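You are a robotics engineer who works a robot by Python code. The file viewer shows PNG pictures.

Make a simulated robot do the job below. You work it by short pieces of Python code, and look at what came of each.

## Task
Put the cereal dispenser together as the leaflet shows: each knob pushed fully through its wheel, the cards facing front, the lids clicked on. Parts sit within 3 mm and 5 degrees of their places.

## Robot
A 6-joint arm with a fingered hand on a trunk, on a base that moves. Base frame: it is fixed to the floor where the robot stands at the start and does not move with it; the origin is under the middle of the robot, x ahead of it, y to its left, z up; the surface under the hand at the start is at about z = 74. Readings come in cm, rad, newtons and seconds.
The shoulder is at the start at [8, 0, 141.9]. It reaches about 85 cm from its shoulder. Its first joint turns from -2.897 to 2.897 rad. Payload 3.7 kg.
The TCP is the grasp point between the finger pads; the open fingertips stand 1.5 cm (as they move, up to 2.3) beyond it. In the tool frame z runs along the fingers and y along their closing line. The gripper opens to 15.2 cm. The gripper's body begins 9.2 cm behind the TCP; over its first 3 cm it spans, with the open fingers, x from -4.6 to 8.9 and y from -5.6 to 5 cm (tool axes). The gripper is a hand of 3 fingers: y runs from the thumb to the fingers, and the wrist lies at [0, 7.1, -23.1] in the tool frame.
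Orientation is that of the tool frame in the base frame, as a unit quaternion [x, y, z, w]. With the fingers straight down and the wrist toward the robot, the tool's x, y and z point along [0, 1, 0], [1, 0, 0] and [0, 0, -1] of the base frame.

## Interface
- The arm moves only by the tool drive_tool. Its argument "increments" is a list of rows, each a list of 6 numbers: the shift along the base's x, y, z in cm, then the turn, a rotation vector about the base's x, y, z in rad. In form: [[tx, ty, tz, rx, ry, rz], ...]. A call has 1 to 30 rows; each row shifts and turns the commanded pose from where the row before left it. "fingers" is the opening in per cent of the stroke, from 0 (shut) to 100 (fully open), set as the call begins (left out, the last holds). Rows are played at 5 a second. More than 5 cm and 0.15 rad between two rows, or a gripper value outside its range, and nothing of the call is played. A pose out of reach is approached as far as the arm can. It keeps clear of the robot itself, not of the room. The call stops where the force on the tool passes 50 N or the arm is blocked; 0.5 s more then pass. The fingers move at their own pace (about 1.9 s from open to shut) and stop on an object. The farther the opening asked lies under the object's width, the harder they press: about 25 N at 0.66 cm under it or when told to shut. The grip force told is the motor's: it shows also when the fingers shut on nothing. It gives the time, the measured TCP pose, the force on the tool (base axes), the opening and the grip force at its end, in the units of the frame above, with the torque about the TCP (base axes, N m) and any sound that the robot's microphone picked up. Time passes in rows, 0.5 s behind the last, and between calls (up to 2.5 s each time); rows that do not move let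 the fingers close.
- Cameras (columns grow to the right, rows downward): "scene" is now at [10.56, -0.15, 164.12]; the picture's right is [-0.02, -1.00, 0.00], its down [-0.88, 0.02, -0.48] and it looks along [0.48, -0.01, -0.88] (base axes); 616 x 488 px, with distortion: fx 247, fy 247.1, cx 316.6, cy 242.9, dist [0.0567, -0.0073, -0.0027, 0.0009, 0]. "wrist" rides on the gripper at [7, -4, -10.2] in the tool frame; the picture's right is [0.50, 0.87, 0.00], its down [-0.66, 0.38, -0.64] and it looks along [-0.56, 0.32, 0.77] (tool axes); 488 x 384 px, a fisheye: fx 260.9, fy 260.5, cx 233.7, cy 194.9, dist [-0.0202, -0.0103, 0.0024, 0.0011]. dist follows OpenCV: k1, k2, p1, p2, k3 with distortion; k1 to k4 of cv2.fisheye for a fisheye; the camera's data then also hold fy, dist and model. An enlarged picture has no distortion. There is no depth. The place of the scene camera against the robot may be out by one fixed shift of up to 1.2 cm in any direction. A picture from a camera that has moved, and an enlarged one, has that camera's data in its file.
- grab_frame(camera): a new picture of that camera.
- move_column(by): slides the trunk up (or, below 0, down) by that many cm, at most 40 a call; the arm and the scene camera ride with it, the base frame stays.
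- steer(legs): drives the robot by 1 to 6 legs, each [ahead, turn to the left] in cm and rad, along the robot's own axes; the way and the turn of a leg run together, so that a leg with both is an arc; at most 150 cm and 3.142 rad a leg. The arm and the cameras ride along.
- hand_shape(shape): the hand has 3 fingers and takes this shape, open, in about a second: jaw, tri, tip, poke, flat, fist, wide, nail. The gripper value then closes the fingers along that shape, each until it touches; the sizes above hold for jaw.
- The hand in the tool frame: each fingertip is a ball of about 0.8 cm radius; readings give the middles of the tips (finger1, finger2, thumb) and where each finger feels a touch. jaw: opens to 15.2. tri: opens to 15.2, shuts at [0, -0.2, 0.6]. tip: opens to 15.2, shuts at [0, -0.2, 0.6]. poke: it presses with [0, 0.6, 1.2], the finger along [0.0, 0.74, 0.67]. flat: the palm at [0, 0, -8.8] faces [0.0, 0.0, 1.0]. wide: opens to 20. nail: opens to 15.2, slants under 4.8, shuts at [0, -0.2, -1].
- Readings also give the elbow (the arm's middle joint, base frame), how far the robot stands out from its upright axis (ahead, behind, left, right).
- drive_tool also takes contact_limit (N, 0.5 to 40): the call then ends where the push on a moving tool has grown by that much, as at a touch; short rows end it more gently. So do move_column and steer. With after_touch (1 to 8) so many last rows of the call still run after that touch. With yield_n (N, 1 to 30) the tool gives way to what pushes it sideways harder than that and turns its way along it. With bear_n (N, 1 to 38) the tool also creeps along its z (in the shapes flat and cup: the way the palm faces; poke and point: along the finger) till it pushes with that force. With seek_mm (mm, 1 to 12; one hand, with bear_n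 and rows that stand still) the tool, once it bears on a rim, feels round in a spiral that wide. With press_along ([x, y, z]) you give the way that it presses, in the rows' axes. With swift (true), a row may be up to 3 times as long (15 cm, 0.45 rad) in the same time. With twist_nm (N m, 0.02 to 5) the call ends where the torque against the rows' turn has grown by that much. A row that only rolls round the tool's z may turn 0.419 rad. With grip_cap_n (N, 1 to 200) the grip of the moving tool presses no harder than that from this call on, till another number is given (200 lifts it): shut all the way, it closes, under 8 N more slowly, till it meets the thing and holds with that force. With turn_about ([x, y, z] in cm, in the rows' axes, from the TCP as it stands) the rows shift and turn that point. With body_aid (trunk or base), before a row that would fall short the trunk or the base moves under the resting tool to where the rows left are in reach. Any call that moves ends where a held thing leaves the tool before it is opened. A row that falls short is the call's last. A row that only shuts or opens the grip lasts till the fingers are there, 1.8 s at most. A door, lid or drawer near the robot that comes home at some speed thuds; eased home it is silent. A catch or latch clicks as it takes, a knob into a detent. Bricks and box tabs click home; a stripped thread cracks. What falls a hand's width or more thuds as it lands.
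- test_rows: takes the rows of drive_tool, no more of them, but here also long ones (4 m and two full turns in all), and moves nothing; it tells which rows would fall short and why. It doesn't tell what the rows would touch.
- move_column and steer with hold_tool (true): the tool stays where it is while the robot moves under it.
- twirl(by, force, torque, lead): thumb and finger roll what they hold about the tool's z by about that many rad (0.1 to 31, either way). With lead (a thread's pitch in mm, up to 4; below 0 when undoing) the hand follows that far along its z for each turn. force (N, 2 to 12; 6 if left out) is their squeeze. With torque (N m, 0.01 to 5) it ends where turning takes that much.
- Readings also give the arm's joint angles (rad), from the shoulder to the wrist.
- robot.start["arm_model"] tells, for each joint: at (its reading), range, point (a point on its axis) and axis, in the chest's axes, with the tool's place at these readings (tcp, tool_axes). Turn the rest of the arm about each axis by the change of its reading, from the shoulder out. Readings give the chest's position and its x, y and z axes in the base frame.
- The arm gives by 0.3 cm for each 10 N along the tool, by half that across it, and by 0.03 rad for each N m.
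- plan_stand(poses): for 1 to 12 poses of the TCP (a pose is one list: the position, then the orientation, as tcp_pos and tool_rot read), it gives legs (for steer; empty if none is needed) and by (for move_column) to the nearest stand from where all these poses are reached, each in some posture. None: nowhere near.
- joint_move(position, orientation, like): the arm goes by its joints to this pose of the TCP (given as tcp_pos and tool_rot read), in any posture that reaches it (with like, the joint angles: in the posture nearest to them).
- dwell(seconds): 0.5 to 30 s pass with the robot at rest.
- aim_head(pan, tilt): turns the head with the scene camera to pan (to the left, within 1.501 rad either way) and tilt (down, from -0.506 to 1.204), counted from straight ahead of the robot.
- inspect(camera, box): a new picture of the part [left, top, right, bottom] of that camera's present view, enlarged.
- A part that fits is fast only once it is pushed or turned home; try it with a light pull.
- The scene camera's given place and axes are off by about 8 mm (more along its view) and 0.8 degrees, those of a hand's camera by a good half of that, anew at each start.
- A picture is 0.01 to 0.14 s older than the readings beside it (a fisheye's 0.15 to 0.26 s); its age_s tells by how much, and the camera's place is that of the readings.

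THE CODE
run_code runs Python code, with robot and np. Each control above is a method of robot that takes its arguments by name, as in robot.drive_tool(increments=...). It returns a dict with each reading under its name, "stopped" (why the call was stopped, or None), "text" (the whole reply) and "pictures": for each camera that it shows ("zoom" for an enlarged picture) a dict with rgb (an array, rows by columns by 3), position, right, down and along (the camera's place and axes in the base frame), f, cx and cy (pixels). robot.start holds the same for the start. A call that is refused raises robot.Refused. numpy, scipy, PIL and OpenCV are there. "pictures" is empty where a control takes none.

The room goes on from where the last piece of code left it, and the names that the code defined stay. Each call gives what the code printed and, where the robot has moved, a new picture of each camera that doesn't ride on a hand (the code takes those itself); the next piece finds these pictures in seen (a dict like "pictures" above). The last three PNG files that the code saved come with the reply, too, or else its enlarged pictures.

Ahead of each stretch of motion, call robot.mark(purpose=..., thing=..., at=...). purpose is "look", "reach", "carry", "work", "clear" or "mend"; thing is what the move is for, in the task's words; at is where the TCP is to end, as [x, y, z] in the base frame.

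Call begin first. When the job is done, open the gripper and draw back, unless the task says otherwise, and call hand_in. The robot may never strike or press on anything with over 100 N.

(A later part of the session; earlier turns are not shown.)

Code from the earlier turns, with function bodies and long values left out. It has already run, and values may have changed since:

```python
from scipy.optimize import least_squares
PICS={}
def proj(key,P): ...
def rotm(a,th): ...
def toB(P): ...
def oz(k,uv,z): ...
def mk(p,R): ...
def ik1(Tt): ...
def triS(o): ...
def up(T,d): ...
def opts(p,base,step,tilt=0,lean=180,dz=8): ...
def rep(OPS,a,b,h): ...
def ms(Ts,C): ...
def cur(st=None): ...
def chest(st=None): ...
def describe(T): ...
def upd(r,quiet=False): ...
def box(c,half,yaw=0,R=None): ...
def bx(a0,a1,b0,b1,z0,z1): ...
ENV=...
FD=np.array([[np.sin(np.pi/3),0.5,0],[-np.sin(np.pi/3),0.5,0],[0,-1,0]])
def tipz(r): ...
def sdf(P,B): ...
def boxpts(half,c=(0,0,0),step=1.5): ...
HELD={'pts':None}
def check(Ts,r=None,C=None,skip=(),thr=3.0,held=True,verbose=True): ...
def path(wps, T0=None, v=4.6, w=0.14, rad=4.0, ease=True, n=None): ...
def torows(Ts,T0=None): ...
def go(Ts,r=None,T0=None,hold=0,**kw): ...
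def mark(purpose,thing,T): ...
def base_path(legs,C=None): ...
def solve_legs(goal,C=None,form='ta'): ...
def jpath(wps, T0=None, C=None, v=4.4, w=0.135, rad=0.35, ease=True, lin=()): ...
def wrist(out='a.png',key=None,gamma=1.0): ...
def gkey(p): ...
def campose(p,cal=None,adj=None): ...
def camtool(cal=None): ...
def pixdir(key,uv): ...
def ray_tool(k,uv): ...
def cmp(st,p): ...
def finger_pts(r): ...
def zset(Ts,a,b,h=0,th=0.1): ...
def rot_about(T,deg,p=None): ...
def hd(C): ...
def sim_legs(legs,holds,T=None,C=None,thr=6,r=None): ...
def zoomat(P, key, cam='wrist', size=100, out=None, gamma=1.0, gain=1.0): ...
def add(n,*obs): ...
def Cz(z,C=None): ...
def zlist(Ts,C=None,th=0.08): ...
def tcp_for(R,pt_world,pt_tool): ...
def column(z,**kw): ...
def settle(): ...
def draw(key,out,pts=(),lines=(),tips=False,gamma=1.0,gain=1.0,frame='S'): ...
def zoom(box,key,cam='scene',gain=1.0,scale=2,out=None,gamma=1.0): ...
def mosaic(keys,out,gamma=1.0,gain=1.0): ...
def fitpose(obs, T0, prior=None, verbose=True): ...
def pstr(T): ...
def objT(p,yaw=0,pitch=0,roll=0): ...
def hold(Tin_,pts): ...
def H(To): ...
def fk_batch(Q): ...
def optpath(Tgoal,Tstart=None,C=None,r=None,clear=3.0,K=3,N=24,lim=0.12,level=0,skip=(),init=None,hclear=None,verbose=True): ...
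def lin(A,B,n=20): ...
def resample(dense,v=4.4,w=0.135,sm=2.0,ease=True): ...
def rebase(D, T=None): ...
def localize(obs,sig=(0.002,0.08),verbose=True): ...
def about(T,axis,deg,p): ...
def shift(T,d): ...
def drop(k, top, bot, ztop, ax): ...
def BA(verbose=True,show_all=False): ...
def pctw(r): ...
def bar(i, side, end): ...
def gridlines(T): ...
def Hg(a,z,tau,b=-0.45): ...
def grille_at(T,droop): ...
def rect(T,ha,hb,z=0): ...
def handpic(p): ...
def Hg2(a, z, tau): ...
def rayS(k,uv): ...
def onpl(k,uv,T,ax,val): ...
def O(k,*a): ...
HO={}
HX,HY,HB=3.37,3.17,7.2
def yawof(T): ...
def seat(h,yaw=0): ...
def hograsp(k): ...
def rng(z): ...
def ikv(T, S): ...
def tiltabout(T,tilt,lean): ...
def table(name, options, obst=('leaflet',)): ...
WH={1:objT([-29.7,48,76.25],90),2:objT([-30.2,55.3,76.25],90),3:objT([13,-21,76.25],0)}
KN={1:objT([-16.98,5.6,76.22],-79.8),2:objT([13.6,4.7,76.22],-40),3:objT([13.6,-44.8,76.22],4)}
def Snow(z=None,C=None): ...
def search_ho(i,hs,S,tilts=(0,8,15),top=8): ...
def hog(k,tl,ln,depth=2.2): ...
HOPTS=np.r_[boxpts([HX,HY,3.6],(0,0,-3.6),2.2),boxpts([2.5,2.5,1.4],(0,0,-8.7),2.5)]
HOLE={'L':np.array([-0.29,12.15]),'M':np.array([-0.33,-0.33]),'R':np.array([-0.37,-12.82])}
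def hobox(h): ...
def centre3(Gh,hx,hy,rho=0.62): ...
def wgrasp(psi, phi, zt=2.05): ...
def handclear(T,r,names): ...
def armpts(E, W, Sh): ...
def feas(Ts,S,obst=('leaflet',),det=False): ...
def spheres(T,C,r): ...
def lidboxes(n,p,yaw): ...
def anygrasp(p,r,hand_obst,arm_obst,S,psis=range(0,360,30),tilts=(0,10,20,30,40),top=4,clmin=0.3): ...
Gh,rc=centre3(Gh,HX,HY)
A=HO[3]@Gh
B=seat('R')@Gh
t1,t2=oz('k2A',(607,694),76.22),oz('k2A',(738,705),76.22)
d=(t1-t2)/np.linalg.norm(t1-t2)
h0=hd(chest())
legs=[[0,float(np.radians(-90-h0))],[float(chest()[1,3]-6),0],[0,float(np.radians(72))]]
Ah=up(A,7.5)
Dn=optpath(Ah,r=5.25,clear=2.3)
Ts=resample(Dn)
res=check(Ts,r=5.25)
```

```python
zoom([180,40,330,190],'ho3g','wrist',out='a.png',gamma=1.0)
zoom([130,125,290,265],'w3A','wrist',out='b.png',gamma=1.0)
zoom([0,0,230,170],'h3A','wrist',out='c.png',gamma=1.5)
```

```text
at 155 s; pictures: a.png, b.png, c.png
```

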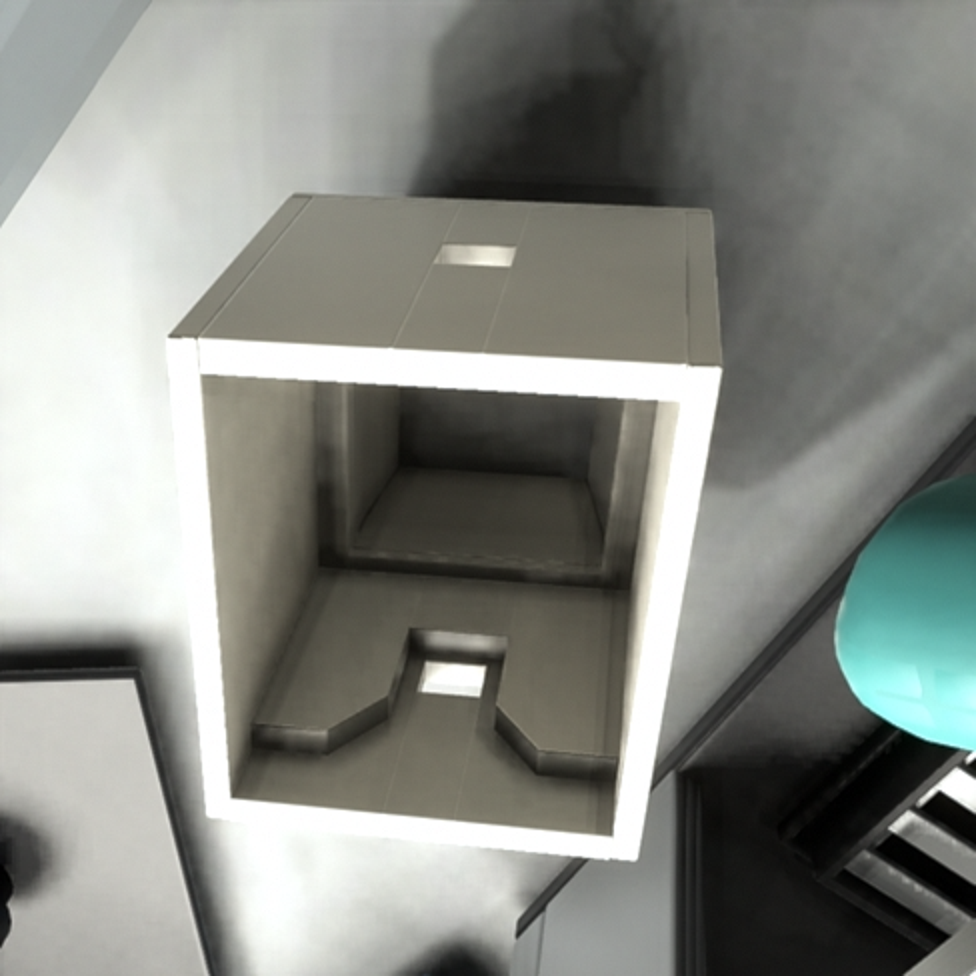

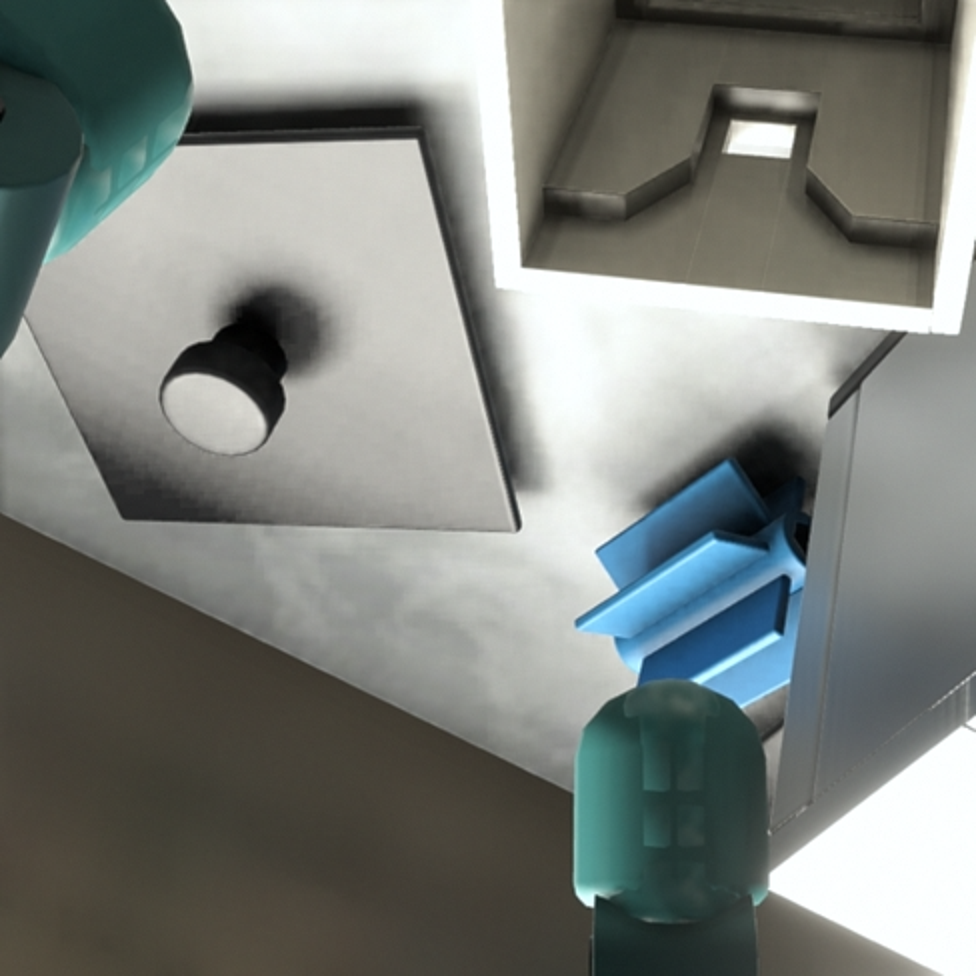

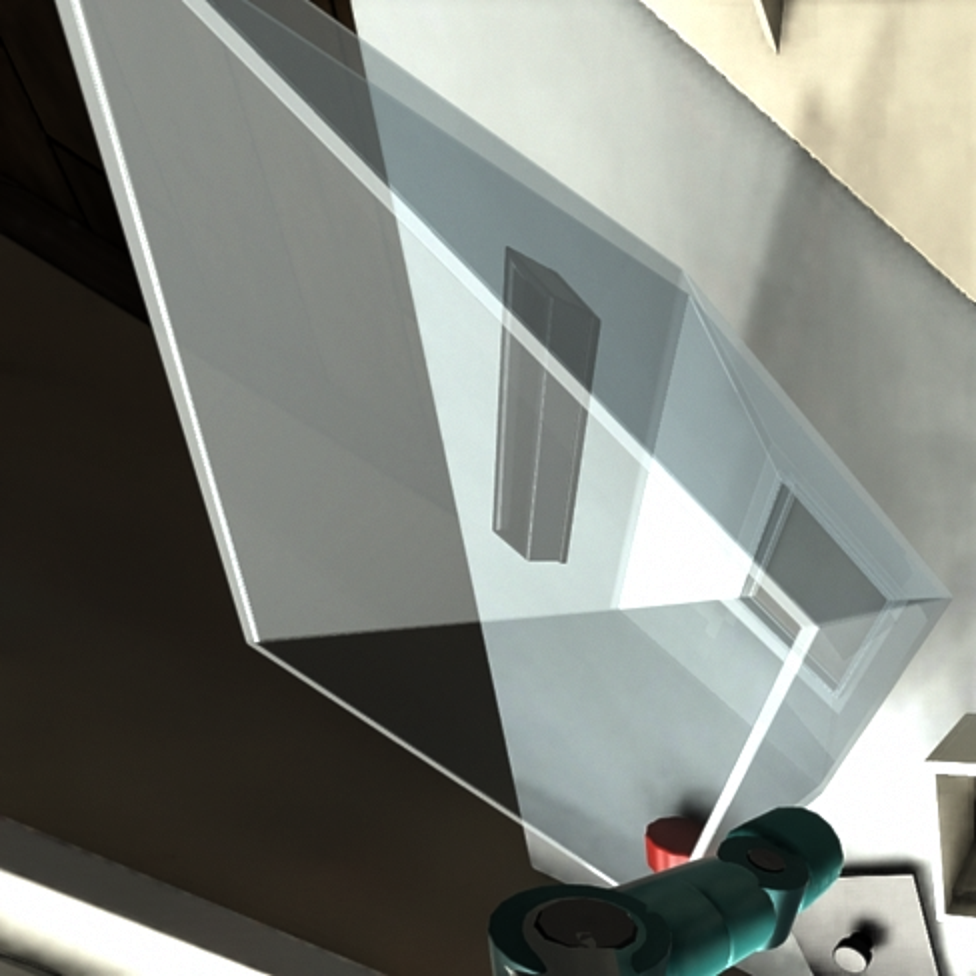

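```python
obs=O('ho3g',((168,337),[-HX,-HY,0]),((722,367),[-HX,HY,0]),((210,817),[HX,-HY,0]),((636,860),[HX,HY,0]),((294,194),[-HX,-HY,-HB]),((712,210),[-HX,HY,-HB]))
Hf=fitpose(obs,HO[3],prior=[0.004,0.004,1,30,30,30]); Th=handpic(PICS['ho3g']); print(pstr(HO[3]),describe(Th))
print('w3 top',[oz('w3A',uv,78.45).round(2) for uv in[(715,534),(578,628),(783,634)]],'side',[oz('w3A',uv,76.3).round(2) for uv in[(733,459),(597,553)]])
print('stand',oz('w3A',(830,418),74.08).round(2),oz('w3A',(768,885),87.11).round(2))
print('l3',[oz('w3A',uv,75.25).round(2) for uv in[(419,139),(518,531),(124,519)]],oz('w3A',(214,413),77.6).round(2))
print('h3',[oz('h3A',uv,90.32).round(2) for uv in[(818,628),(248,645),(200,0),(60,0)]],[ (mk(ENV['h3'][0],ENV['h3'][2])@[x,y,0,1])[:2].round(2) for x in(-5.25,5.25) for y in (-5.25,5.25)])
```

```text
fit p=[ -2.56 -27.68  84.12] yaw=29.55 pitch=-0.07 roll=0.01 res [0.8, 0.3, 1.3, 1.1, 0.6, 0.6] sd deg [0.15 0.15 0.15] cm [0.02 0.01 0.04]
p=[ -2.59 -27.49  84.18] yaw=29.44 pitch=0.00 roll=0.00 p=[ -3.19 -27.53  90.76] psi=89.3 tilt=11.0 lean=131
w3 top [array([  9.2 , -21.77,  78.45]), array([ 13.74, -22.7 ,  78.45]), array([ 10.85, -19.01,  78.45])] side [array([  8.95, -21.82,  76.3 ]), array([ 13.47, -22.85,  76.3 ])]
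stand [  8.3  -19.94  74.08] [  7.53 -20.31  87.11]
l3 [array([  6.54, -30.91,  75.25]), array([ 15.13, -24.46,  75.25]), array([ 21.63, -33.14,  75.25])] [ 13.88 -32.03  77.6 ]
h3 [array([ -7.6 , -34.15,  90.32]), array([  0.14, -46.86,  90.32]), array([ -9.64, -42.75,  90.32]), array([ -8.76, -44.64,  90.32])] [array([ -7.74, -34.27]), array([  2.46, -36.76]), array([-10.23, -44.47]), array([ -0.03, -46.96])]
at 155 s; pictures: none, as the robot has not moved
```

```python
HO[3]=objT(Hf[:3,3],yawof(Hf)); ENV['ho3']=box([*Hf[:2,3],79.1],[HX,HY,5.05],yawof(Hf)); ENV['h3']=box([-3.73,-40.5,82.2],[5.25,5.25,8.12],-103.7)
lidboxes('l3',(14.08,-32.03),36.9)
for tl,ln,dep in((11,100,1.7),(13,100,1.7),(13,95,1.7),(15,100,1.8)):
    Gh,rg=hog(2,tl,ln,dep); Gh,rc=centre3(Gh,HX,HY); A=HO[3]@Gh; B=seat('R')@Gh
    print(tl,ln,[x.round(2) for x in feas([A],Snow(),det=True)[:2]],feas([up(B,3.8),B],Snow(np.arange(138,145)))[0].round(2),[round(min(handclear(up(A,dz),rc+0.7,(n,)) for dz in np.arange(0,8,0.5)),2) for n in('h3','top','ho3')])
```

```text
11 100 [array([0.14]), array([2.19])] [0.06 0.09 0.11 0.13 0.16 0.11 0.06] [np.float64(0.4), np.float64(2.39), np.float64(0.39)]
13 100 [array([0.18]), array([1.45])] [0.07 0.09 0.11 0.13 0.16 0.11 0.07] [np.float64(0.5), np.float64(2.27), np.float64(0.39)]
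13 95 [array([0.16]), array([1.67])] [0.07 0.09 0.11 0.13 0.12 0.07 0.02] [np.float64(0.58), np.float64(2.22), np.float64(0.39)]
15 100 [array([0.21]), array([0.76])] [0.07 0.09 0.11 0.14 0.16 0.11 0.06] [np.float64(0.6), np.float64(2.13), np.float64(0.38)]
at 155 s; pictures: none, as the robot has not moved
```

```python
Gh,rg=hog(2,11.5,97,1.7); Gh,rc=centre3(Gh,HX,HY); A=HO[3]@Gh; A2_=shift(A,[0,0.08,0])
Ts=path([up(A2_,5),A2_],T0=Th,v=1.5,rad=1); res=check(Ts,r=5.27)
r=go(Ts,T0=Th,contact_limit=4,hold=2)
zoom([110,60,390,340],'ho3h','wrist',out='b.png')
p=wrist('a.png')
```

```text
n=7 min margin 0.14 at 6 q=[ 0.133  0.687  0.     0.67  -0.87  -1.021 -1.607] maxjump 0.09 end q=[ 0.133  0.687  0.     0.67  -0.87  -1.021 -1.607] clear: {'h3': (0.53, 'fing2', 6), 'ho3': (0.41, 'fing2', 5), 'top': (2.24, 'fing1', 6), 'leaflet': (2.09, 'forearm', 6), 'back': (2.53, 'fing1', 6)}
t=158.5 p=[ -2.89 -27.7   83.11] psi=89.4 tilt=11.6 lean=126 F=[-0.2 -0.7 -0.1] M=[ 0.01 -0.02  0.01] w=8.91 g=0.1 stop=None
   q [0.129, 0.689, 0.0, 0.661, -0.876, -1.023, -1.595] base [-57.8   6.2 137.6] -17.5 tips [[4.57, 2.76, 0.68], [-4.58, 2.6, 0.68], [0.08, -5.38, 0.68]] ['mean force: [0.04, 0.06, 0.02]', "joints allow a turn about the tool's z of: [0.175, -0.873]", 'stops so far: 1']
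at 159 s; pictures: scene, b.png, a.png
```

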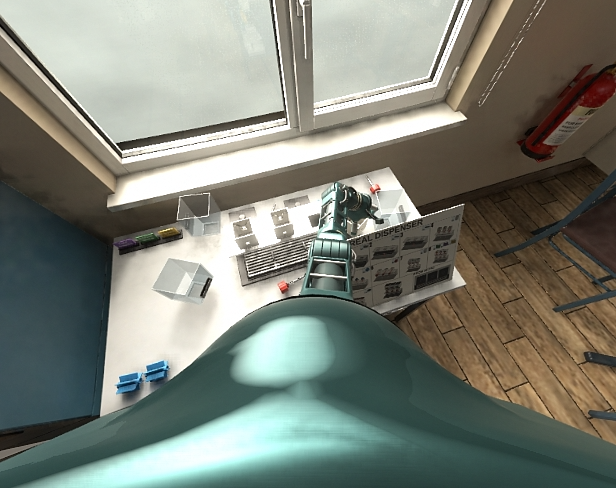

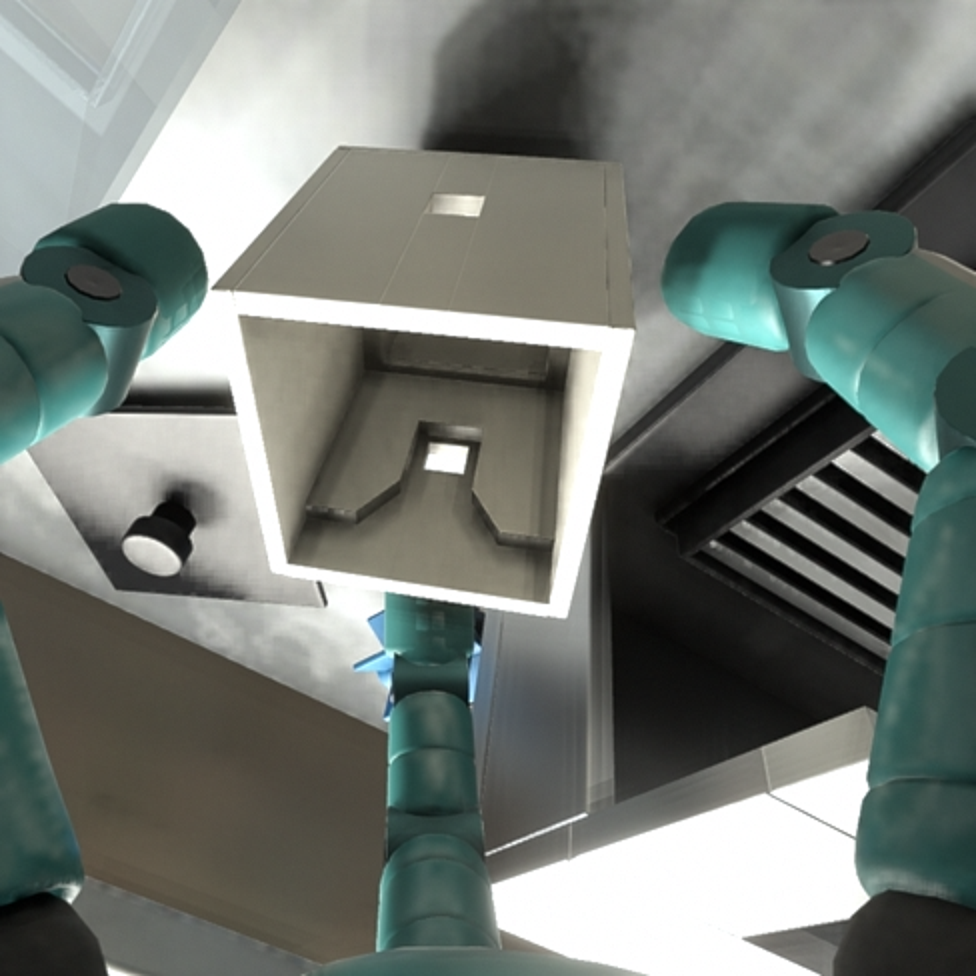

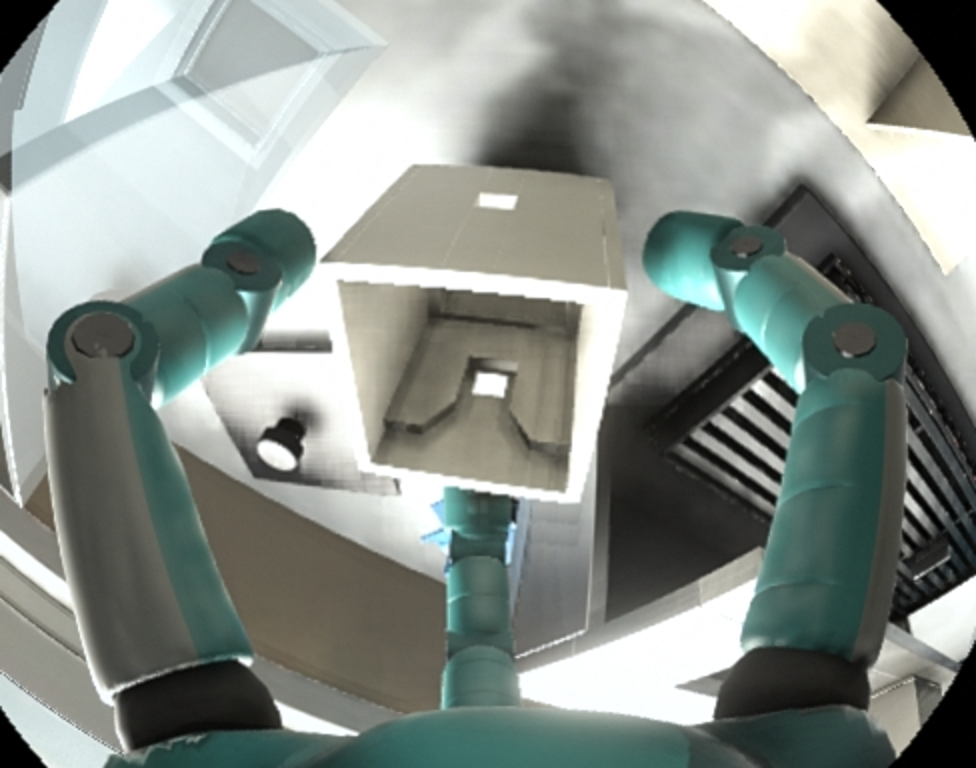

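```python
obs=O('ho3h',((213,288),[-HX,-HY,0]),((635,329),[-HX,HY,0]),((273,571),[HX,-HY,0]),((567,617),[HX,HY,0]),((339,146),[-HX,-HY,-HB]),((622,163),[-HX,HY,-HB]))
Hf=fitpose(obs,HO[3]); Th=handpic(PICS['ho3h'])
rel=np.linalg.inv(Hf)@Th; G2,rc=centre3(rel,HX,HY); print(rel[:3,3],G2[:3,3],rc,[(G2@[*(d*rc+[0,0,0.6]),1])[:3].round(2) for d in FD])
A=Hf@G2; A=up(A,-0.15)
r=go([A]*3,T0=Th,r=rc-0.45)
zoom([110,60,390,340],'ho3i','wrist',out='b.png')
hold(np.linalg.inv(A)@Hf,HOPTS); del ENV['ho3']; B=H(seat('R'))
T_=up(cur(),4.3); C_=Cz(141.9)
Dn=lin(T_,up(T_,4))+optpath(up(B,3.8),up(T_,4),C_,r=4.4,clear=1.8,level=3,K=4,lim=0.13)[1:]
Tc=resample(Dn,v=3.2); res=check(Tc,r=4.4,C=C_)
for T in Tc: print(describe(T),pstr(T@HELD['T']))
```

```text
fit p=[ -2.57 -27.67  84.07] yaw=29.42 pitch=-0.14 roll=-0.03 res [0.6, 0.6, 0.5, 0.8, 1.5, 1.1] sd deg [0.29 0.26 0.26] cm [0.03 0.02 0.04]
[-0.479  0.149 -1.054] [-0.488  0.122 -1.054] 4.466162715039707 [array([-2.69,  3.79, -2.46]), array([ 3.99,  0.01, -1.54]), array([-2.72, -3.79, -0.92])]
t=159.6 p=[ -3.01 -27.72  82.8 ] psi=89.4 tilt=11.5 lean=126 F=[-0.6 -0.8  0.8] M=[ 0.02  0.05 -0.01] w=7.22 g=11.7 stop=None
   q [0.129, 0.696, 0.0, 0.639, -0.883, -1.014, -1.583] base [-57.8   6.2 137.6] -17.5 tips [[3.89, 2.24, 0.64], [-3.7, 2.17, 0.55], [-0.01, -4.33, 0.54]] ['mean force: [0.18, 0.06, 0.35]', 'touch: [[3.6, 1.68, 0.7], [-3.24, 1.89, 0.54], [0.29, -3.87, 0.53]]', "joints allow a turn about the tool's z of: [0.175, -0.873]", 'stops so far: 1']
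n=10 min margin 0.15 at 8 q=[-0.178  0.765  0.     0.912 -0.863 -1.854 -1.331] maxjump 0.18 end q=[-0.193  0.774  0.     0.869 -0.859 -1.849 -1.271] clear: {'top*': (0.9, 'held', 9), 'h3': (1.36, 'fing2', 0), 'h3*': (2.96, 'held', 0), 'back*': (1.92, 'held', 9)}
p=[ -3.01 -27.72  88.88] psi=89.4 tilt=11.5 lean=126 p=[ -2.52 -27.59  90.08] yaw=29.45 pitch=-0.12 roll=0.13
p=[ -2.77 -27.36  91.52] psi=87.9 tilt=12.4 lean=124 p=[ -2.29 -27.23  92.73] yaw=27.99 pitch=-0.10 roll=-0.80
p=[ -2.34 -26.66  94.19] psi=84.4 tilt=11.7 lean=119 p=[ -1.84 -26.56  95.4 ] yaw=24.39 pitch=0.31 roll=-0.12
p=[ -2.28 -25.44  96.76] psi=81.7 tilt=9.6 lean=115 p=[ -1.75 -25.4   97.96] yaw=21.73 pitch=0.68 roll=1.89
p=[ -2.87 -23.06  97.93] psi=80.0 tilt=11.3 lean=117 p=[ -2.38 -23.02  99.13] yaw=20.11 pitch=-0.17 roll=0.27
p=[ -3.52 -20.23  97.95] psi=77.1 tilt=14.0 lean=118 p=[ -3.06 -20.17  99.17] yaw=17.35 pitch=-1.43 roll=-2.22
p=[ -3.03 -17.5   98.05] psi=71.6 tilt=12.8 lean=112 p=[ -2.56 -17.5   99.27] yaw=11.73 pitch=-0.98 roll=-1.06
p=[ -1.92 -14.98  98.09] psi=65.2 tilt=10.8 lean=99 p=[ -1.41 -15.07  99.28] yaw=5.21 pitch=0.50 roll=0.74
p=[ -1.14 -13.27  97.51] psi=61.0 tilt=10.9 lean=94 p=[ -0.63 -13.4   98.71] yaw=1.03 pitch=0.66 roll=0.62
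p=[ -0.86 -12.7   96.91] psi=59.8 tilt=11.6 lean=96 p=[ -0.37 -12.82  98.11] yaw=-0.15 pitch=0.00 roll=0.00
at 160 s; pictures: scene, b.png
```

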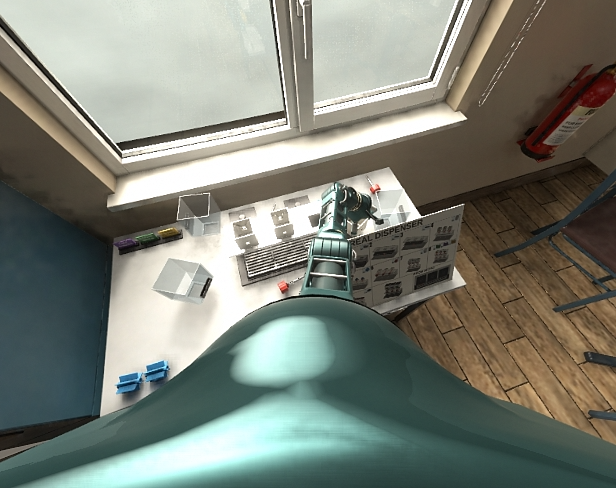

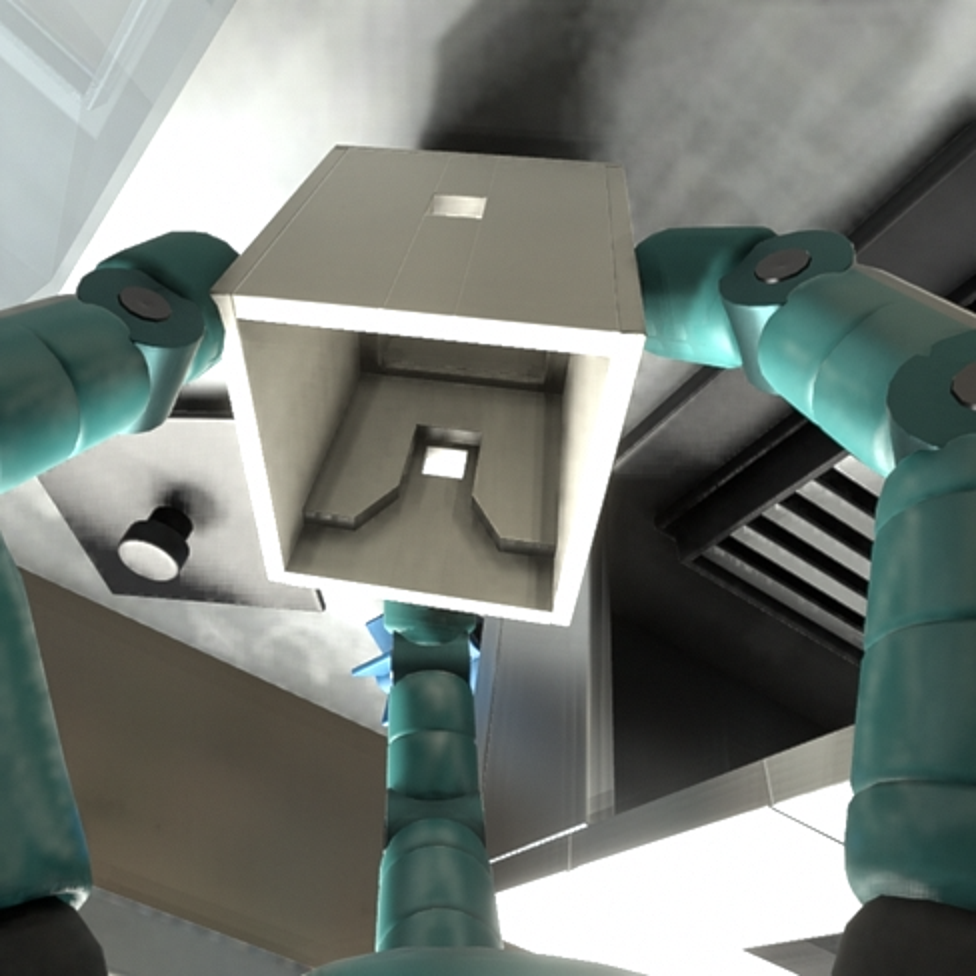

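```python
obs=O('ho3i',((211,293),[-HX,-HY,0]),((645,336),[-HX,HY,0]),((270,580),[HX,-HY,0]),((569,625),[HX,HY,0]),((337,146),[-HX,-HY,-HB]),((625,166),[-HX,HY,-HB]))
Hf=fitpose(obs,HO[3]); Th=handpic(PICS['ho3i']); hold(np.linalg.inv(Th)@Hf,HOPTS); B=H(seat('R'))
def carry_path(T_):
    Wm=mk([T_[0,3]+0.3,T_[1,3]+0.5,B[2,3]+5.2],rotm(np.array([0,0,1.]),np.radians(-4))@T_[:3,:3])
    return path([Wm,up(B,3.9)],T0=T_,v=3.3,rad=3.5)
Tc=carry_path(T_); res=check(Tc,r=4.4,C=C_)
if res[0]>0.1 and res[2][('top','h')][0]>0.8:
    mark('carry','housing',B)
    r=upd(robot.move_column(by=4.3))
    r=go(carry_path(cur()),hold=2)
    zoom([110,30,390,310],'ho3p','wrist',out='b.png')
```

```text
fit p=[ -2.69 -27.73  84.14] yaw=28.87 pitch=-0.16 roll=-0.54 res [0.2, 0.4, 0.6, 1.1, 1.3, 1.9] sd deg [0.28 0.26 0.25] cm [0.03 0.02 0.04]
n=10 min margin 0.16 at 9 q=[-0.188  0.774  0.     0.873 -0.851 -1.843 -1.284] maxjump 0.15 end q=[-0.188  0.774  0.     0.873 -0.851 -1.843 -1.284] clear: {'top*': (1.0, 'held', 9), 'h3': (1.44, 'fing2', 0), 'back*': (2.01, 'held', 9)}
t=160.7 p=[ -3.01 -27.73  87.04] psi=89.4 tilt=11.7 lean=126 F=[ 0.4  0.4 -0.6] M=[ 0.01  0.02 -0.02] w=7.19 g=11.6 stop=None
   q [0.129, 0.696, 0.0, 0.641, -0.883, -1.014, -1.585] base [-57.8   6.  142. ] -17.5 tips [[3.8, 2.18, 0.55], [-3.72, 2.14, 0.63], [-0.01, -4.33, 0.54]] ['touch: [[3.64, 1.72, 0.72], [-3.2, 1.76, 0.49], [0.38, -3.88, 0.49]]', 'stops so far: 1']
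t=163.6 p=[ -0.78 -12.78  96.94] psi=60.7 tilt=10.7 lean=96 F=[-0.6 -0.1 -1.5] M=[ 0.04 -0.03 -0.02] w=7.18 g=12.1 stop=None
   q [-0.187, 0.775, 0.0, 0.873, -0.848, -1.84, -1.292] base [-57.8   6.  142. ] -17.5 tips [[3.8, 2.18, 0.55], [-3.72, 2.14, 0.63], [-0.01, -4.33, 0.54]] ['mean force: [-0.21, 0.02, -1.47]', 'touch: [[3.47, 1.66, 0.66], [-3.25, 1.77, 0.53], [0.26, -4.04, 0.56]]', "joints allow a turn about the tool's z of: [0.698, -1.571]", 'stops so far: 1']
at 164 s; pictures: scene, b.png
```

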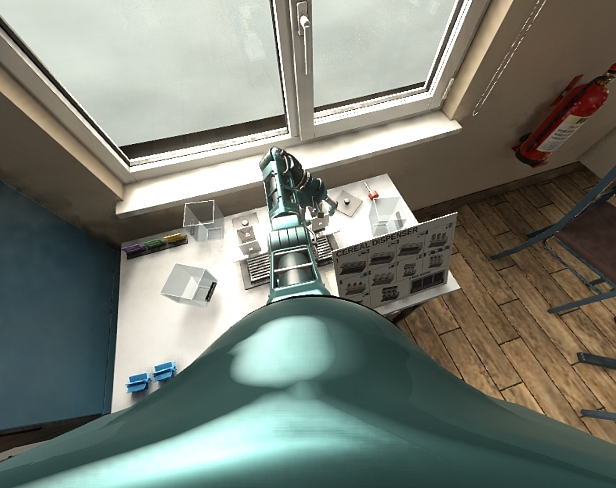

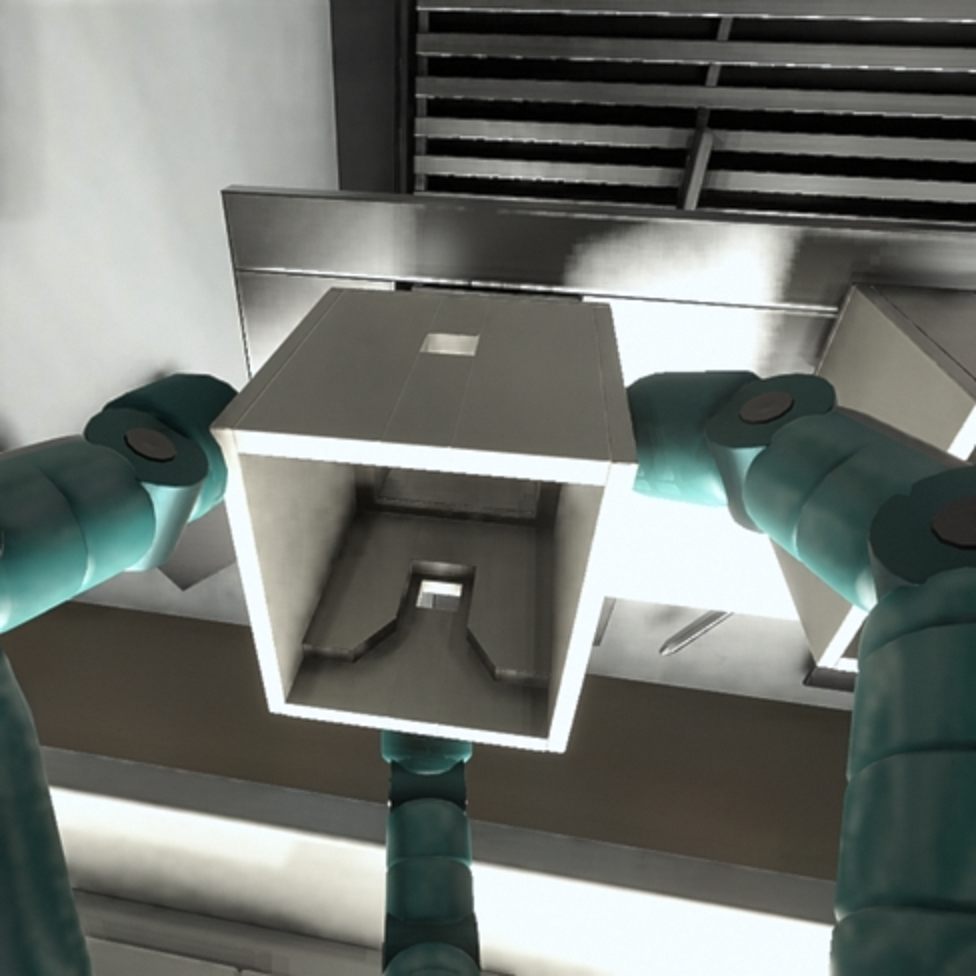

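```python
obs=O('ho3p',((212,428),[-HX,-HY,0]),((637,464),[-HX,HY,0]),((272,710),[HX,-HY,0]),((564,751),[HX,HY,0]),((332,288),[-HX,-HY,-HB]),((610,303),[-HX,HY,-HB]))
Hf=fitpose(obs,cur()@HELD['T']); Th=handpic(PICS['ho3p']); print(describe(Th),pstr(Th@HELD['T']))
c1,c2=oz('ho3p',(396,282),87.11),oz('ho3p',(583,295),87.11); print(c1,c2,oz('ho3p',(222,190),87.11),oz('ho3p',(853,284),87.11))
ctr=(c1+c2)[:2]/2+[2.64,0]; print('hole centre',ctr)
if np.linalg.norm(ctr-HOLE['R'])<0.35:
    hold(np.linalg.inv(Th)@Hf,HOPTS)
    B=H(objT([*ctr,94.31],-0.2))
    Ts=path([up(B,2.8),up(B,0.6)],T0=Th,v=1.2,rad=0.5,ease=False)+[up(B,0.3),B,up(B,-0.2)]
    r=go(Ts,T0=Th,contact_limit=5,hold=1)
    print(describe(B))
    zoom([110,30,390,310],'ho3q','wrist',out='b.png')
    zoomat([-30,51.5,76],'w12s','scene',size=60,out='c.png')
```

```text
fit p=[ -0.58 -12.99  98.3 ] yaw=0.48 pitch=-0.24 roll=-0.68 res [0.0, 0.1, 0.6, 0.1, 0.7, 0.3] sd deg [0.3  0.26 0.26] cm [0.03 0.02 0.04]
p=[ -0.89 -12.92  97.01] psi=60.6 tilt=10.8 lean=97 p=[ -0.46 -13.    98.33] yaw=0.15 pitch=-0.01 roll=0.20
[ -2.939 -15.574  87.11 ] [ -2.927 -10.296  87.11 ] [ -5.013 -20.444  87.11 ] [-3.629 -3.592 87.11 ]
hole centre [ -0.293 -12.935]
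t=166.2 p=[ -0.45 -12.7   92.84] psi=60.1 tilt=10.2 lean=96 F=[-0.1 -0.7  3.3] M=[0.01 0.03 0.  ] w=7.16 g=12.3 stop=None
   q [-0.187, 0.841, 0.0, 0.588, -0.805, -1.698, -1.119] base [-57.8   6.1 141.9] -17.5 tips [[3.73, 2.17, 0.51], [-3.56, 2.12, 0.6], [-0.01, -4.33, 0.54]] ['touch: [[3.45, 1.66, 0.58], [-3.08, 1.85, 0.61], [0.31, -3.98, 0.51]]', "joints allow a turn about the tool's z of: [0.0, -1.571]", 'stops so far: 1']
p=[ -0.61 -12.85  93.03] psi=60.0 tilt=10.1 lean=96
at 166 s; pictures: scene, b.png, c.png
```

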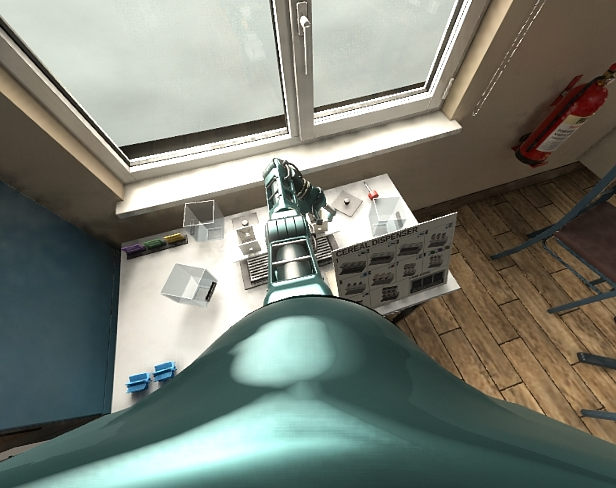

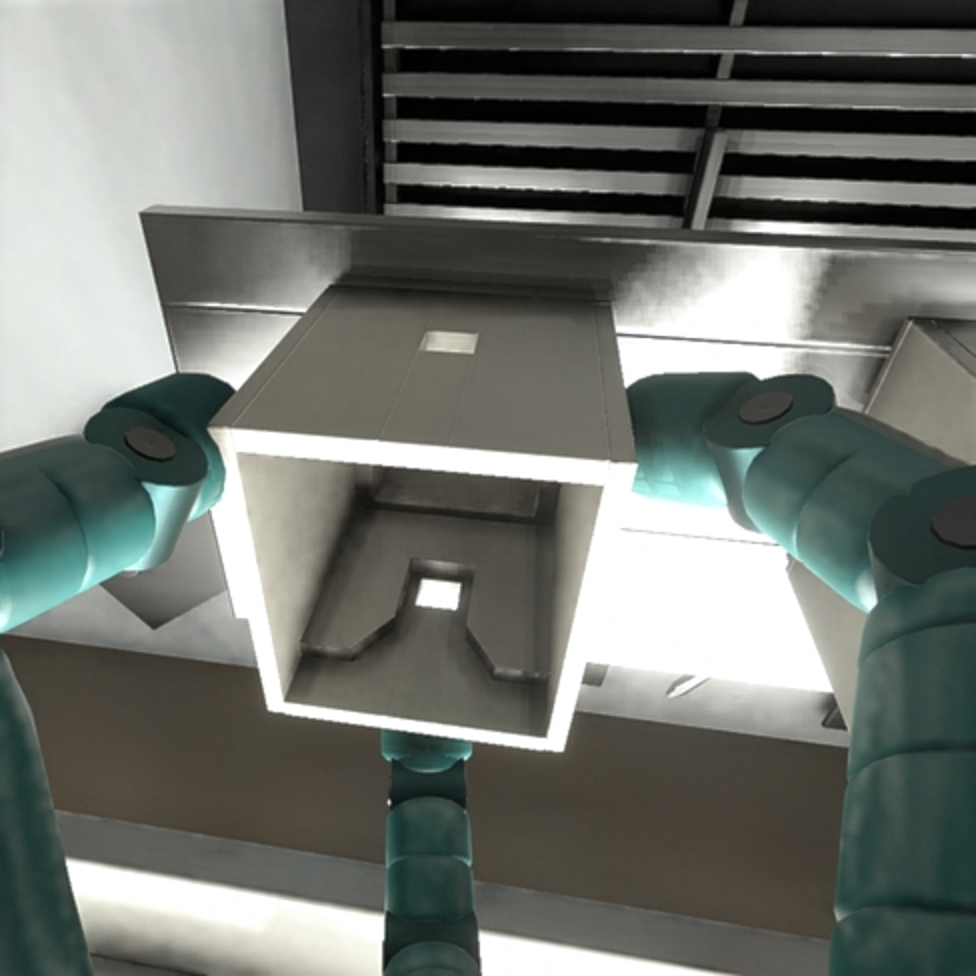

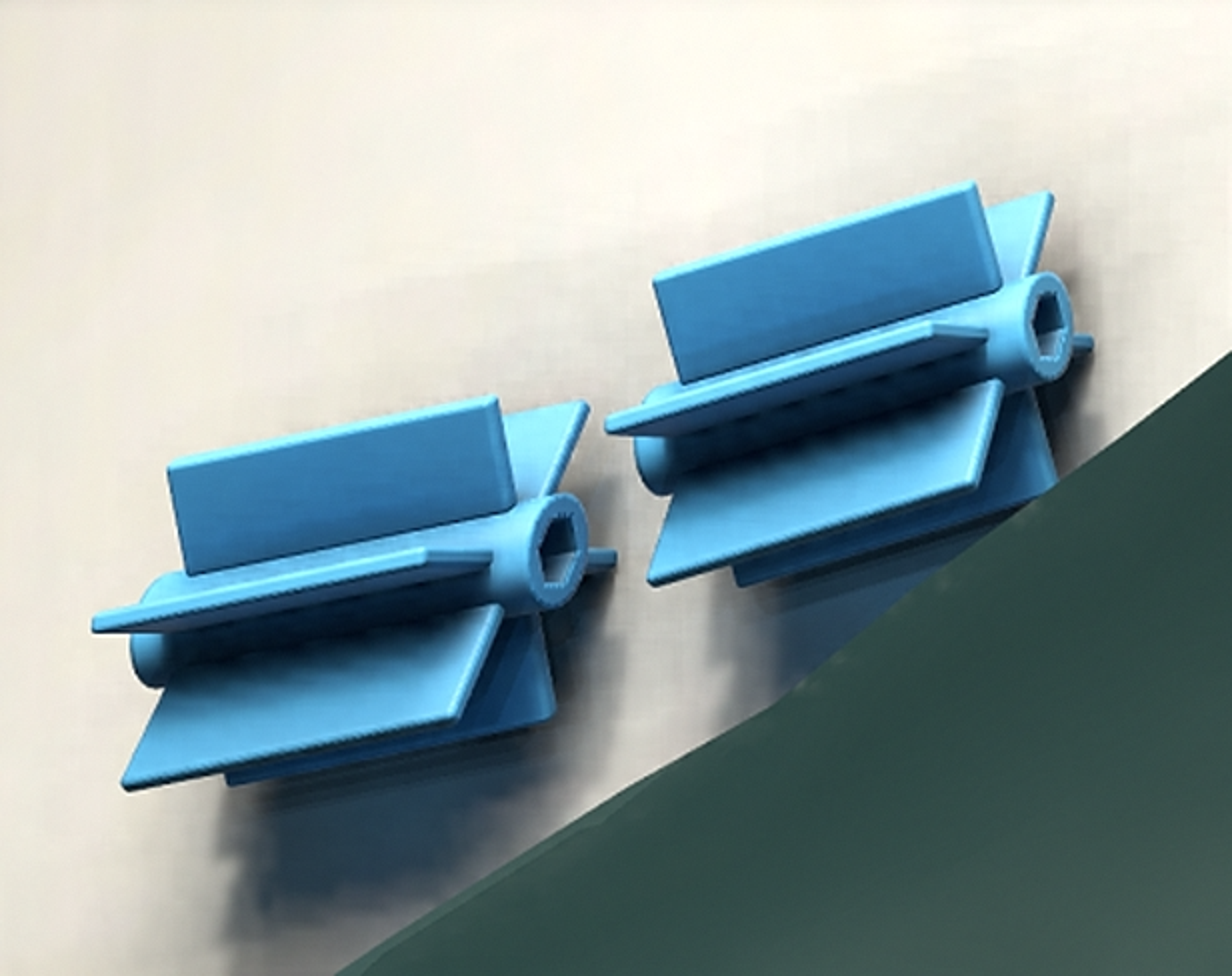

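```python
HELD['pts']=None; HOLE['R']=np.array([-0.33,-12.9]); ENV['HR']=hobox('R')
def vtip(k,e,R,Lv): th=np.radians(60*k); return [e*Lv,R*np.sin(th),R*np.cos(th)]   # vane k=0 along +z, k>0 toward +y
def wfit(obs,p0,yaw0,roll0,R=None,Lv=None,rest=True):
    # obs: (key,uv,k,e)
    def un(x):
        r_=R or x[5]; l_=Lv or x[6]; return objT(x[:3],x[3],0,x[4]),r_,l_
    def f(x):
        T,r_,l_=un(x); e=[proj(k,toB((T@[*vtip(v,s,r_,l_),1])[:3]))-uv for k,uv,v,s in obs]
        low=min((T@[*vtip(v,0,r_,l_),1])[2] for v in range(6))
        return np.r_[np.concatenate(e)/2.5,(low-74.1)/0.05 if rest else 0,(x[5]-2.5)*.1,(x[6]-2.4)*.1]
    s=least_squares(f,[*p0,yaw0,roll0,2.5,2.4]); T,r_,l_=un(s.x); sd=np.sqrt(np.diag(np.linalg.inv(s.jac.T@s.jac)))
    print(pstr(T),'R',round(r_,2),'Lv',round(l_,2),'res',np.linalg.norm(s.fun[:2*len(obs)].reshape(-1,2)*2.5,axis=1).round(1),'sd',sd.round(2)); return T
# yaw 90: +x = +b (left), +y = -a (near)
o1=[('w12s',np.array(uv,float),k,e) for uv,k,e in [((974,183),-1,-1),((655,279),-1,1),((932,328),0,-1),((607,427),0,1),((973,487),1,-1),((651,584),1,1),((738,585),2,1),((1092,343),3,-1),((1050,194),4,-1)]]
o2=[('w12s',np.array(uv,float),k,e) for uv,k,e in [((496,398),-1,-1),((169,468),-1,1),((421,555),0,-1),((94,624),0,1),((455,720),1,-1),((125,789),1,1),((551,715),2,-1),((229,785),2,1),((615,557),3,-1),((586,402),4,-1)]]
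WH[1]=wfit(o1,[-29.7,48,76.3],90,-20); WH[2]=wfit(o2,[-30.2,55.3,76.3],90,-20)
for i,uv in((1,(1047,326)),(2,(557,551))): print('hub end',onpl('w12s',uv,WH[i],2,0))
```

```text
p=[-29.74  47.92  76.6 ] yaw=87.29 pitch=0.00 roll=0.17 R 2.5 Lv 2.38 res [2.6 0.8 1.5 1.9 2.4 1.6 3.1 1.2 2.3] sd [0.02 0.03 0.05 0.27 0.4  0.02 0.01]
p=[-30.23  55.28  76.61] yaw=82.26 pitch=0.00 roll=0.32 R 2.51 Lv 2.37 res [4.4 2.6 2.2 2.5 2.  1.4 1.9 2.8 2.  2.5] sd [0.02 0.03 0.05 0.25 0.36 0.01 0.01]
hub end [-2.88 -0.01  0.  ]
hub end [-2.89  0.02  0.  ]
at 166 s; pictures: none, as the robot has not moved
```

```python
WR,WL,WHL=2.5,2.38,2.88
o3=[('w3A',np.array(uv,float),k,e) for uv,k,e in [((733,459),-2,-1),((597,553),-2,1),((715,533),-1,-1),((577,628),-1,1),((784,634),0,-1),((803,480),3,-1)]]
WH[3]=wfit(o3,[12,-20.5,76.6],-11,0,R=WR,Lv=WL)
for i in (1,2,3): WH[i]=objT([*WH[i][:2,3],76.6],yawof(WH[i])); ENV['w%d'%i]=box(WH[i][:3,3],[2.88,2.2,2.5],yawof(WH[i]))
def wseat(h,y=0,z=92.4): return objT([*HOLE[h],z],y-0.2)
ZZ=np.arange(112,148,2); Sz=Snow(ZZ)
for i in (1,2):
  for h in 'LM':
    out=[]
    for psi in range(30,390,60):
      for phi in (-14,-7,0,7,14):
        Gw=wgrasp(psi,phi,2.0); A=WH[i]@Gw; ma,qa=feas([up(A,6),A],Sz)
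        for y in (0,180):
            B=wseat(h,y)@Gw; mb,qb=feas([up(B,5),B],Sz); m=np.minimum(ma,mb); m[np.abs(qa[:,6]-qb[:,6])>2.8]=-9; j=m.argmax()
            if m[j]>0.12: out.append((round(m[j]-abs(phi)*0.005,2),psi,phi,y,ZZ[j],f'z {ZZ[m>0.12].min()}-{ZZ[m>0.12].max()}',round(m[ZZ==142][0],2),qa[j,6].round(1),qb[j,6].round(1)))
    print(i,h)
    for o in sorted(out,reverse=True)[:6]: print('  ',str(o).replace('np.float64','').replace('np.int64',''))
```

```text
p=[ 12.53 -19.91  76.61] yaw=-12.60 pitch=0.00 roll=-0.36 R 2.5 Lv 2.38 res [1.  1.2 3.1 0.7 2.8 1.7] sd [ 0.06  0.03  0.05  0.66  0.76 10.   10.  ]
1 L
   ((0.2), 210, 14, 0, (142), 'z 122-144', (0.27), (1.5), (2.7))
   ((0.2), 210, 0, 0, (140), 'z 130-140', (0.09), (1.8), (2.8))
   ((0.19), 210, 7, 0, (140), 'z 126-142', (0.21), (1.7), (2.7))
   ((0.13), 210, -7, 0, (138), 'z 132-138', (-0.06), (2.0), (2.8))
   ((0.07), 270, 14, 0, (136), 'z 136-136', (-0.14), (0.9), (1.8))
   ((0.07), 90, 14, 0, (144), 'z 144-144', (0.1), (-1.3), (-1.3))
1 M
   ((0.41), 210, 14, 0, (138), 'z 122-144', (0.28), (1.7), (2.4))
   ((0.4), 210, 7, 0, (138), 'z 126-142', (0.21), (1.8), (2.5))
   ((0.35), 210, 0, 0, (138), 'z 128-140', (0.09), (1.9), (2.5))
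   ((0.25), 210, -7, 0, (136), 'z 130-138', (-0.06), (2.0), (2.6))
   ((0.15), 90, 14, 0, (142), 'z 138-144', (0.22), (-1.4), (-1.5))
   ((0.13), 210, -14, 0, (134), 'z 132-134', (-0.26), (2.1), (2.6))
2 L
   ((0.23), 150, 14, 0, (138), 'z 122-140', (0.05), (-2.6), (-2.3))
   ((0.23), 150, 7, 0, (136), 'z 126-138', (-0.06), (-2.6), (-2.4))
   ((0.23), 150, 0, 0, (134), 'z 128-136', (-0.21), (-2.7), (-2.5))
   ((0.15), 210, 14, 0, (136), 'z 122-138', (-0.09), (1.8), (2.7))
   ((0.15), 210, 7, 0, (134), 'z 126-136', (-0.2), (2.0), (2.8))
   ((0.14), 210, 0, 0, (132), 'z 130-132', (-0.34), (2.1), (2.8))
2 M
   ((0.35), 210, 14, 0, (134), 'z 122-138', (-0.09), (1.9), (2.5))
   ((0.28), 210, 7, 0, (132), 'z 126-136', (-0.2), (2.1), (2.6))
   ((0.23), 150, 14, 0, (138), 'z 122-140', (0.05), (-2.6), (-2.6))
   ((0.23), 150, 7, 0, (136), 'z 124-138', (-0.06), (-2.6), (-2.7))
   ((0.23), 150, 0, 0, (134), 'z 126-136', (-0.21), (-2.7), (-2.7))
   ((0.22), 210, 0, 0, (132), 'z 128-132', (-0.34), (2.1), (2.6))
at 166 s; pictures: none, as the robot has not moved
```

```python
for psi in (90,150):
  for phi in (0,7):
    Gw=wgrasp(psi,phi,2.0); A=WH[1]@Gw
    for h in 'LM':
        B=wseat(h)@Gw; ma,qa=feas([up(A,5),A],Sz); mb,qb=feas([up(B,4),B],Sz)
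        print(psi,phi,h,[(int(z),round(float(x),2),round(float(y),2)) for z,x,y in zip(ZZ,ma,mb) if z>=132],qa[12].round(2))
Gw=wgrasp(210,0,2.0); A=WH[1]@Gw
for z in (142,138):
    T_=up(cur(),4)
    Dn=optpath(up(A,5),T_,Cz(z),r=3,clear=2.5,K=4); Ts=resample(Dn); res=check(Ts,r=3,C=Cz(z)); print([round(float(np.degrees(np.arccos(-T[2,2])))) for T in Ts])
```

```text
90 0 L [(132, 0.4, -0.15), (134, 0.44, -0.11), (136, 0.33, -0.07), (138, 0.21, -0.03), (140, 0.08, 0.02), (142, -0.05, 0.07), (144, -0.18, 0.12), (146, -0.31, 0.13)] [-1.59  0.55  0.    0.9  -0.7  -1.33 -1.68]
90 0 M [(132, 0.4, -0.05), (134, 0.44, -0.02), (136, 0.33, 0.02), (138, 0.21, 0.07), (140, 0.08, 0.11), (142, -0.05, 0.16), (144, -0.18, 0.21), (146, -0.31, 0.26)] [-1.59  0.55  0.    0.9  -0.7  -1.33 -1.68]
90 7 L [(132, 0.45, -0.12), (134, 0.5, -0.09), (136, 0.5, -0.05), (138, 0.41, -0.01), (140, 0.29, 0.04), (142, 0.15, 0.08), (144, 0.02, 0.13), (146, -0.12, 0.19)] [-1.57  0.44  0.    1.09 -0.67 -1.28 -1.67]
90 7 M [(132, 0.45, -0.02), (134, 0.5, 0.02), (136, 0.5, 0.06), (138, 0.41, 0.1), (140, 0.29, 0.14), (142, 0.15, 0.19), (144, 0.02, 0.24), (146, -0.12, 0.29)] [-1.57  0.44  0.    1.09 -0.67 -1.28 -1.67]
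150 0 L [(132, 0.01, 0.26), (134, 0.02, 0.31), (136, 0.03, 0.36), (138, 0.04, 0.41), (140, 0.05, 0.47), (142, 0.07, 0.53), (144, 0.08, 0.58), (146, 0.02, 0.62)] [-1.46  0.37  0.    1.21 -0.13 -0.89 -2.94]
150 0 M [(132, 0.01, 0.22), (134, 0.02, 0.24), (136, 0.03, 0.26), (138, 0.04, 0.28), (140, 0.05, 0.3), (142, 0.07, 0.32), (144, 0.08, 0.34), (146, 0.02, 0.36)] [-1.46  0.37  0.    1.21 -0.13 -0.89 -2.94]
150 7 L [(132, 0.01, 0.33), (134, 0.02, 0.38), (136, 0.02, 0.44), (138, 0.03, 0.49), (140, 0.03, 0.55), (142, 0.04, 0.6), (144, 0.05, 0.64), (146, 0.06, 0.68)] [-1.43  0.29  0.    1.31 -0.07 -0.79 -2.96]
150 7 M [(132, 0.01, 0.25), (134, 0.02, 0.27), (136, 0.02, 0.29), (138, 0.03, 0.31), (140, 0.03, 0.33), (142, 0.04, 0.35), (144, 0.05, 0.37), (146, 0.06, 0.4)] [-1.43  0.29  0.    1.31 -0.07 -0.79 -2.96]
n=22 min margin 0.06 at 7 q=[-0.626  0.969  0.     0.508 -0.299 -1.636  0.01 ] maxjump 0.19 end q=[-1.323  0.483  0.     0.985  0.648 -1.15   1.937] clear: {'HR': (1.83, 'fing0', 0), 'HM': (2.28, 'fing0', 1), 'HL': (2.21, 'fing2', 7), 'h1': (2.26, 'fing2', 14)}
code148:10: RuntimeWarning: invalid value encountered in arccos
  Dn=optpath(up(A,5),T_,Cz(z),r=3,clear=2.5,K=4); Ts=resample(Dn); res=check(Ts,r=3,C=Cz(z)); print([round(float(np.degrees(np.arccos(-T[2,2])))) for T in Ts])
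Traceback (most recent call last):
  File "code148", line 10, in <module>
    Dn=optpath(up(A,5),T_,Cz(z),r=3,clear=2.5,K=4); Ts=resample(Dn); res=check(Ts,r=3,C=Cz(z)); print([round(float(np.degrees(np.arccos(-T[2,2])))) for T in Ts])
                                                                                                       ~~~~~^^^^^^^^^^^^^^^^^^^^^^^^^^^^^^^^^^^^^^^
ValueError: cannot convert float NaN to integer
at 166 s; pictures: none, as the robot has not moved
```

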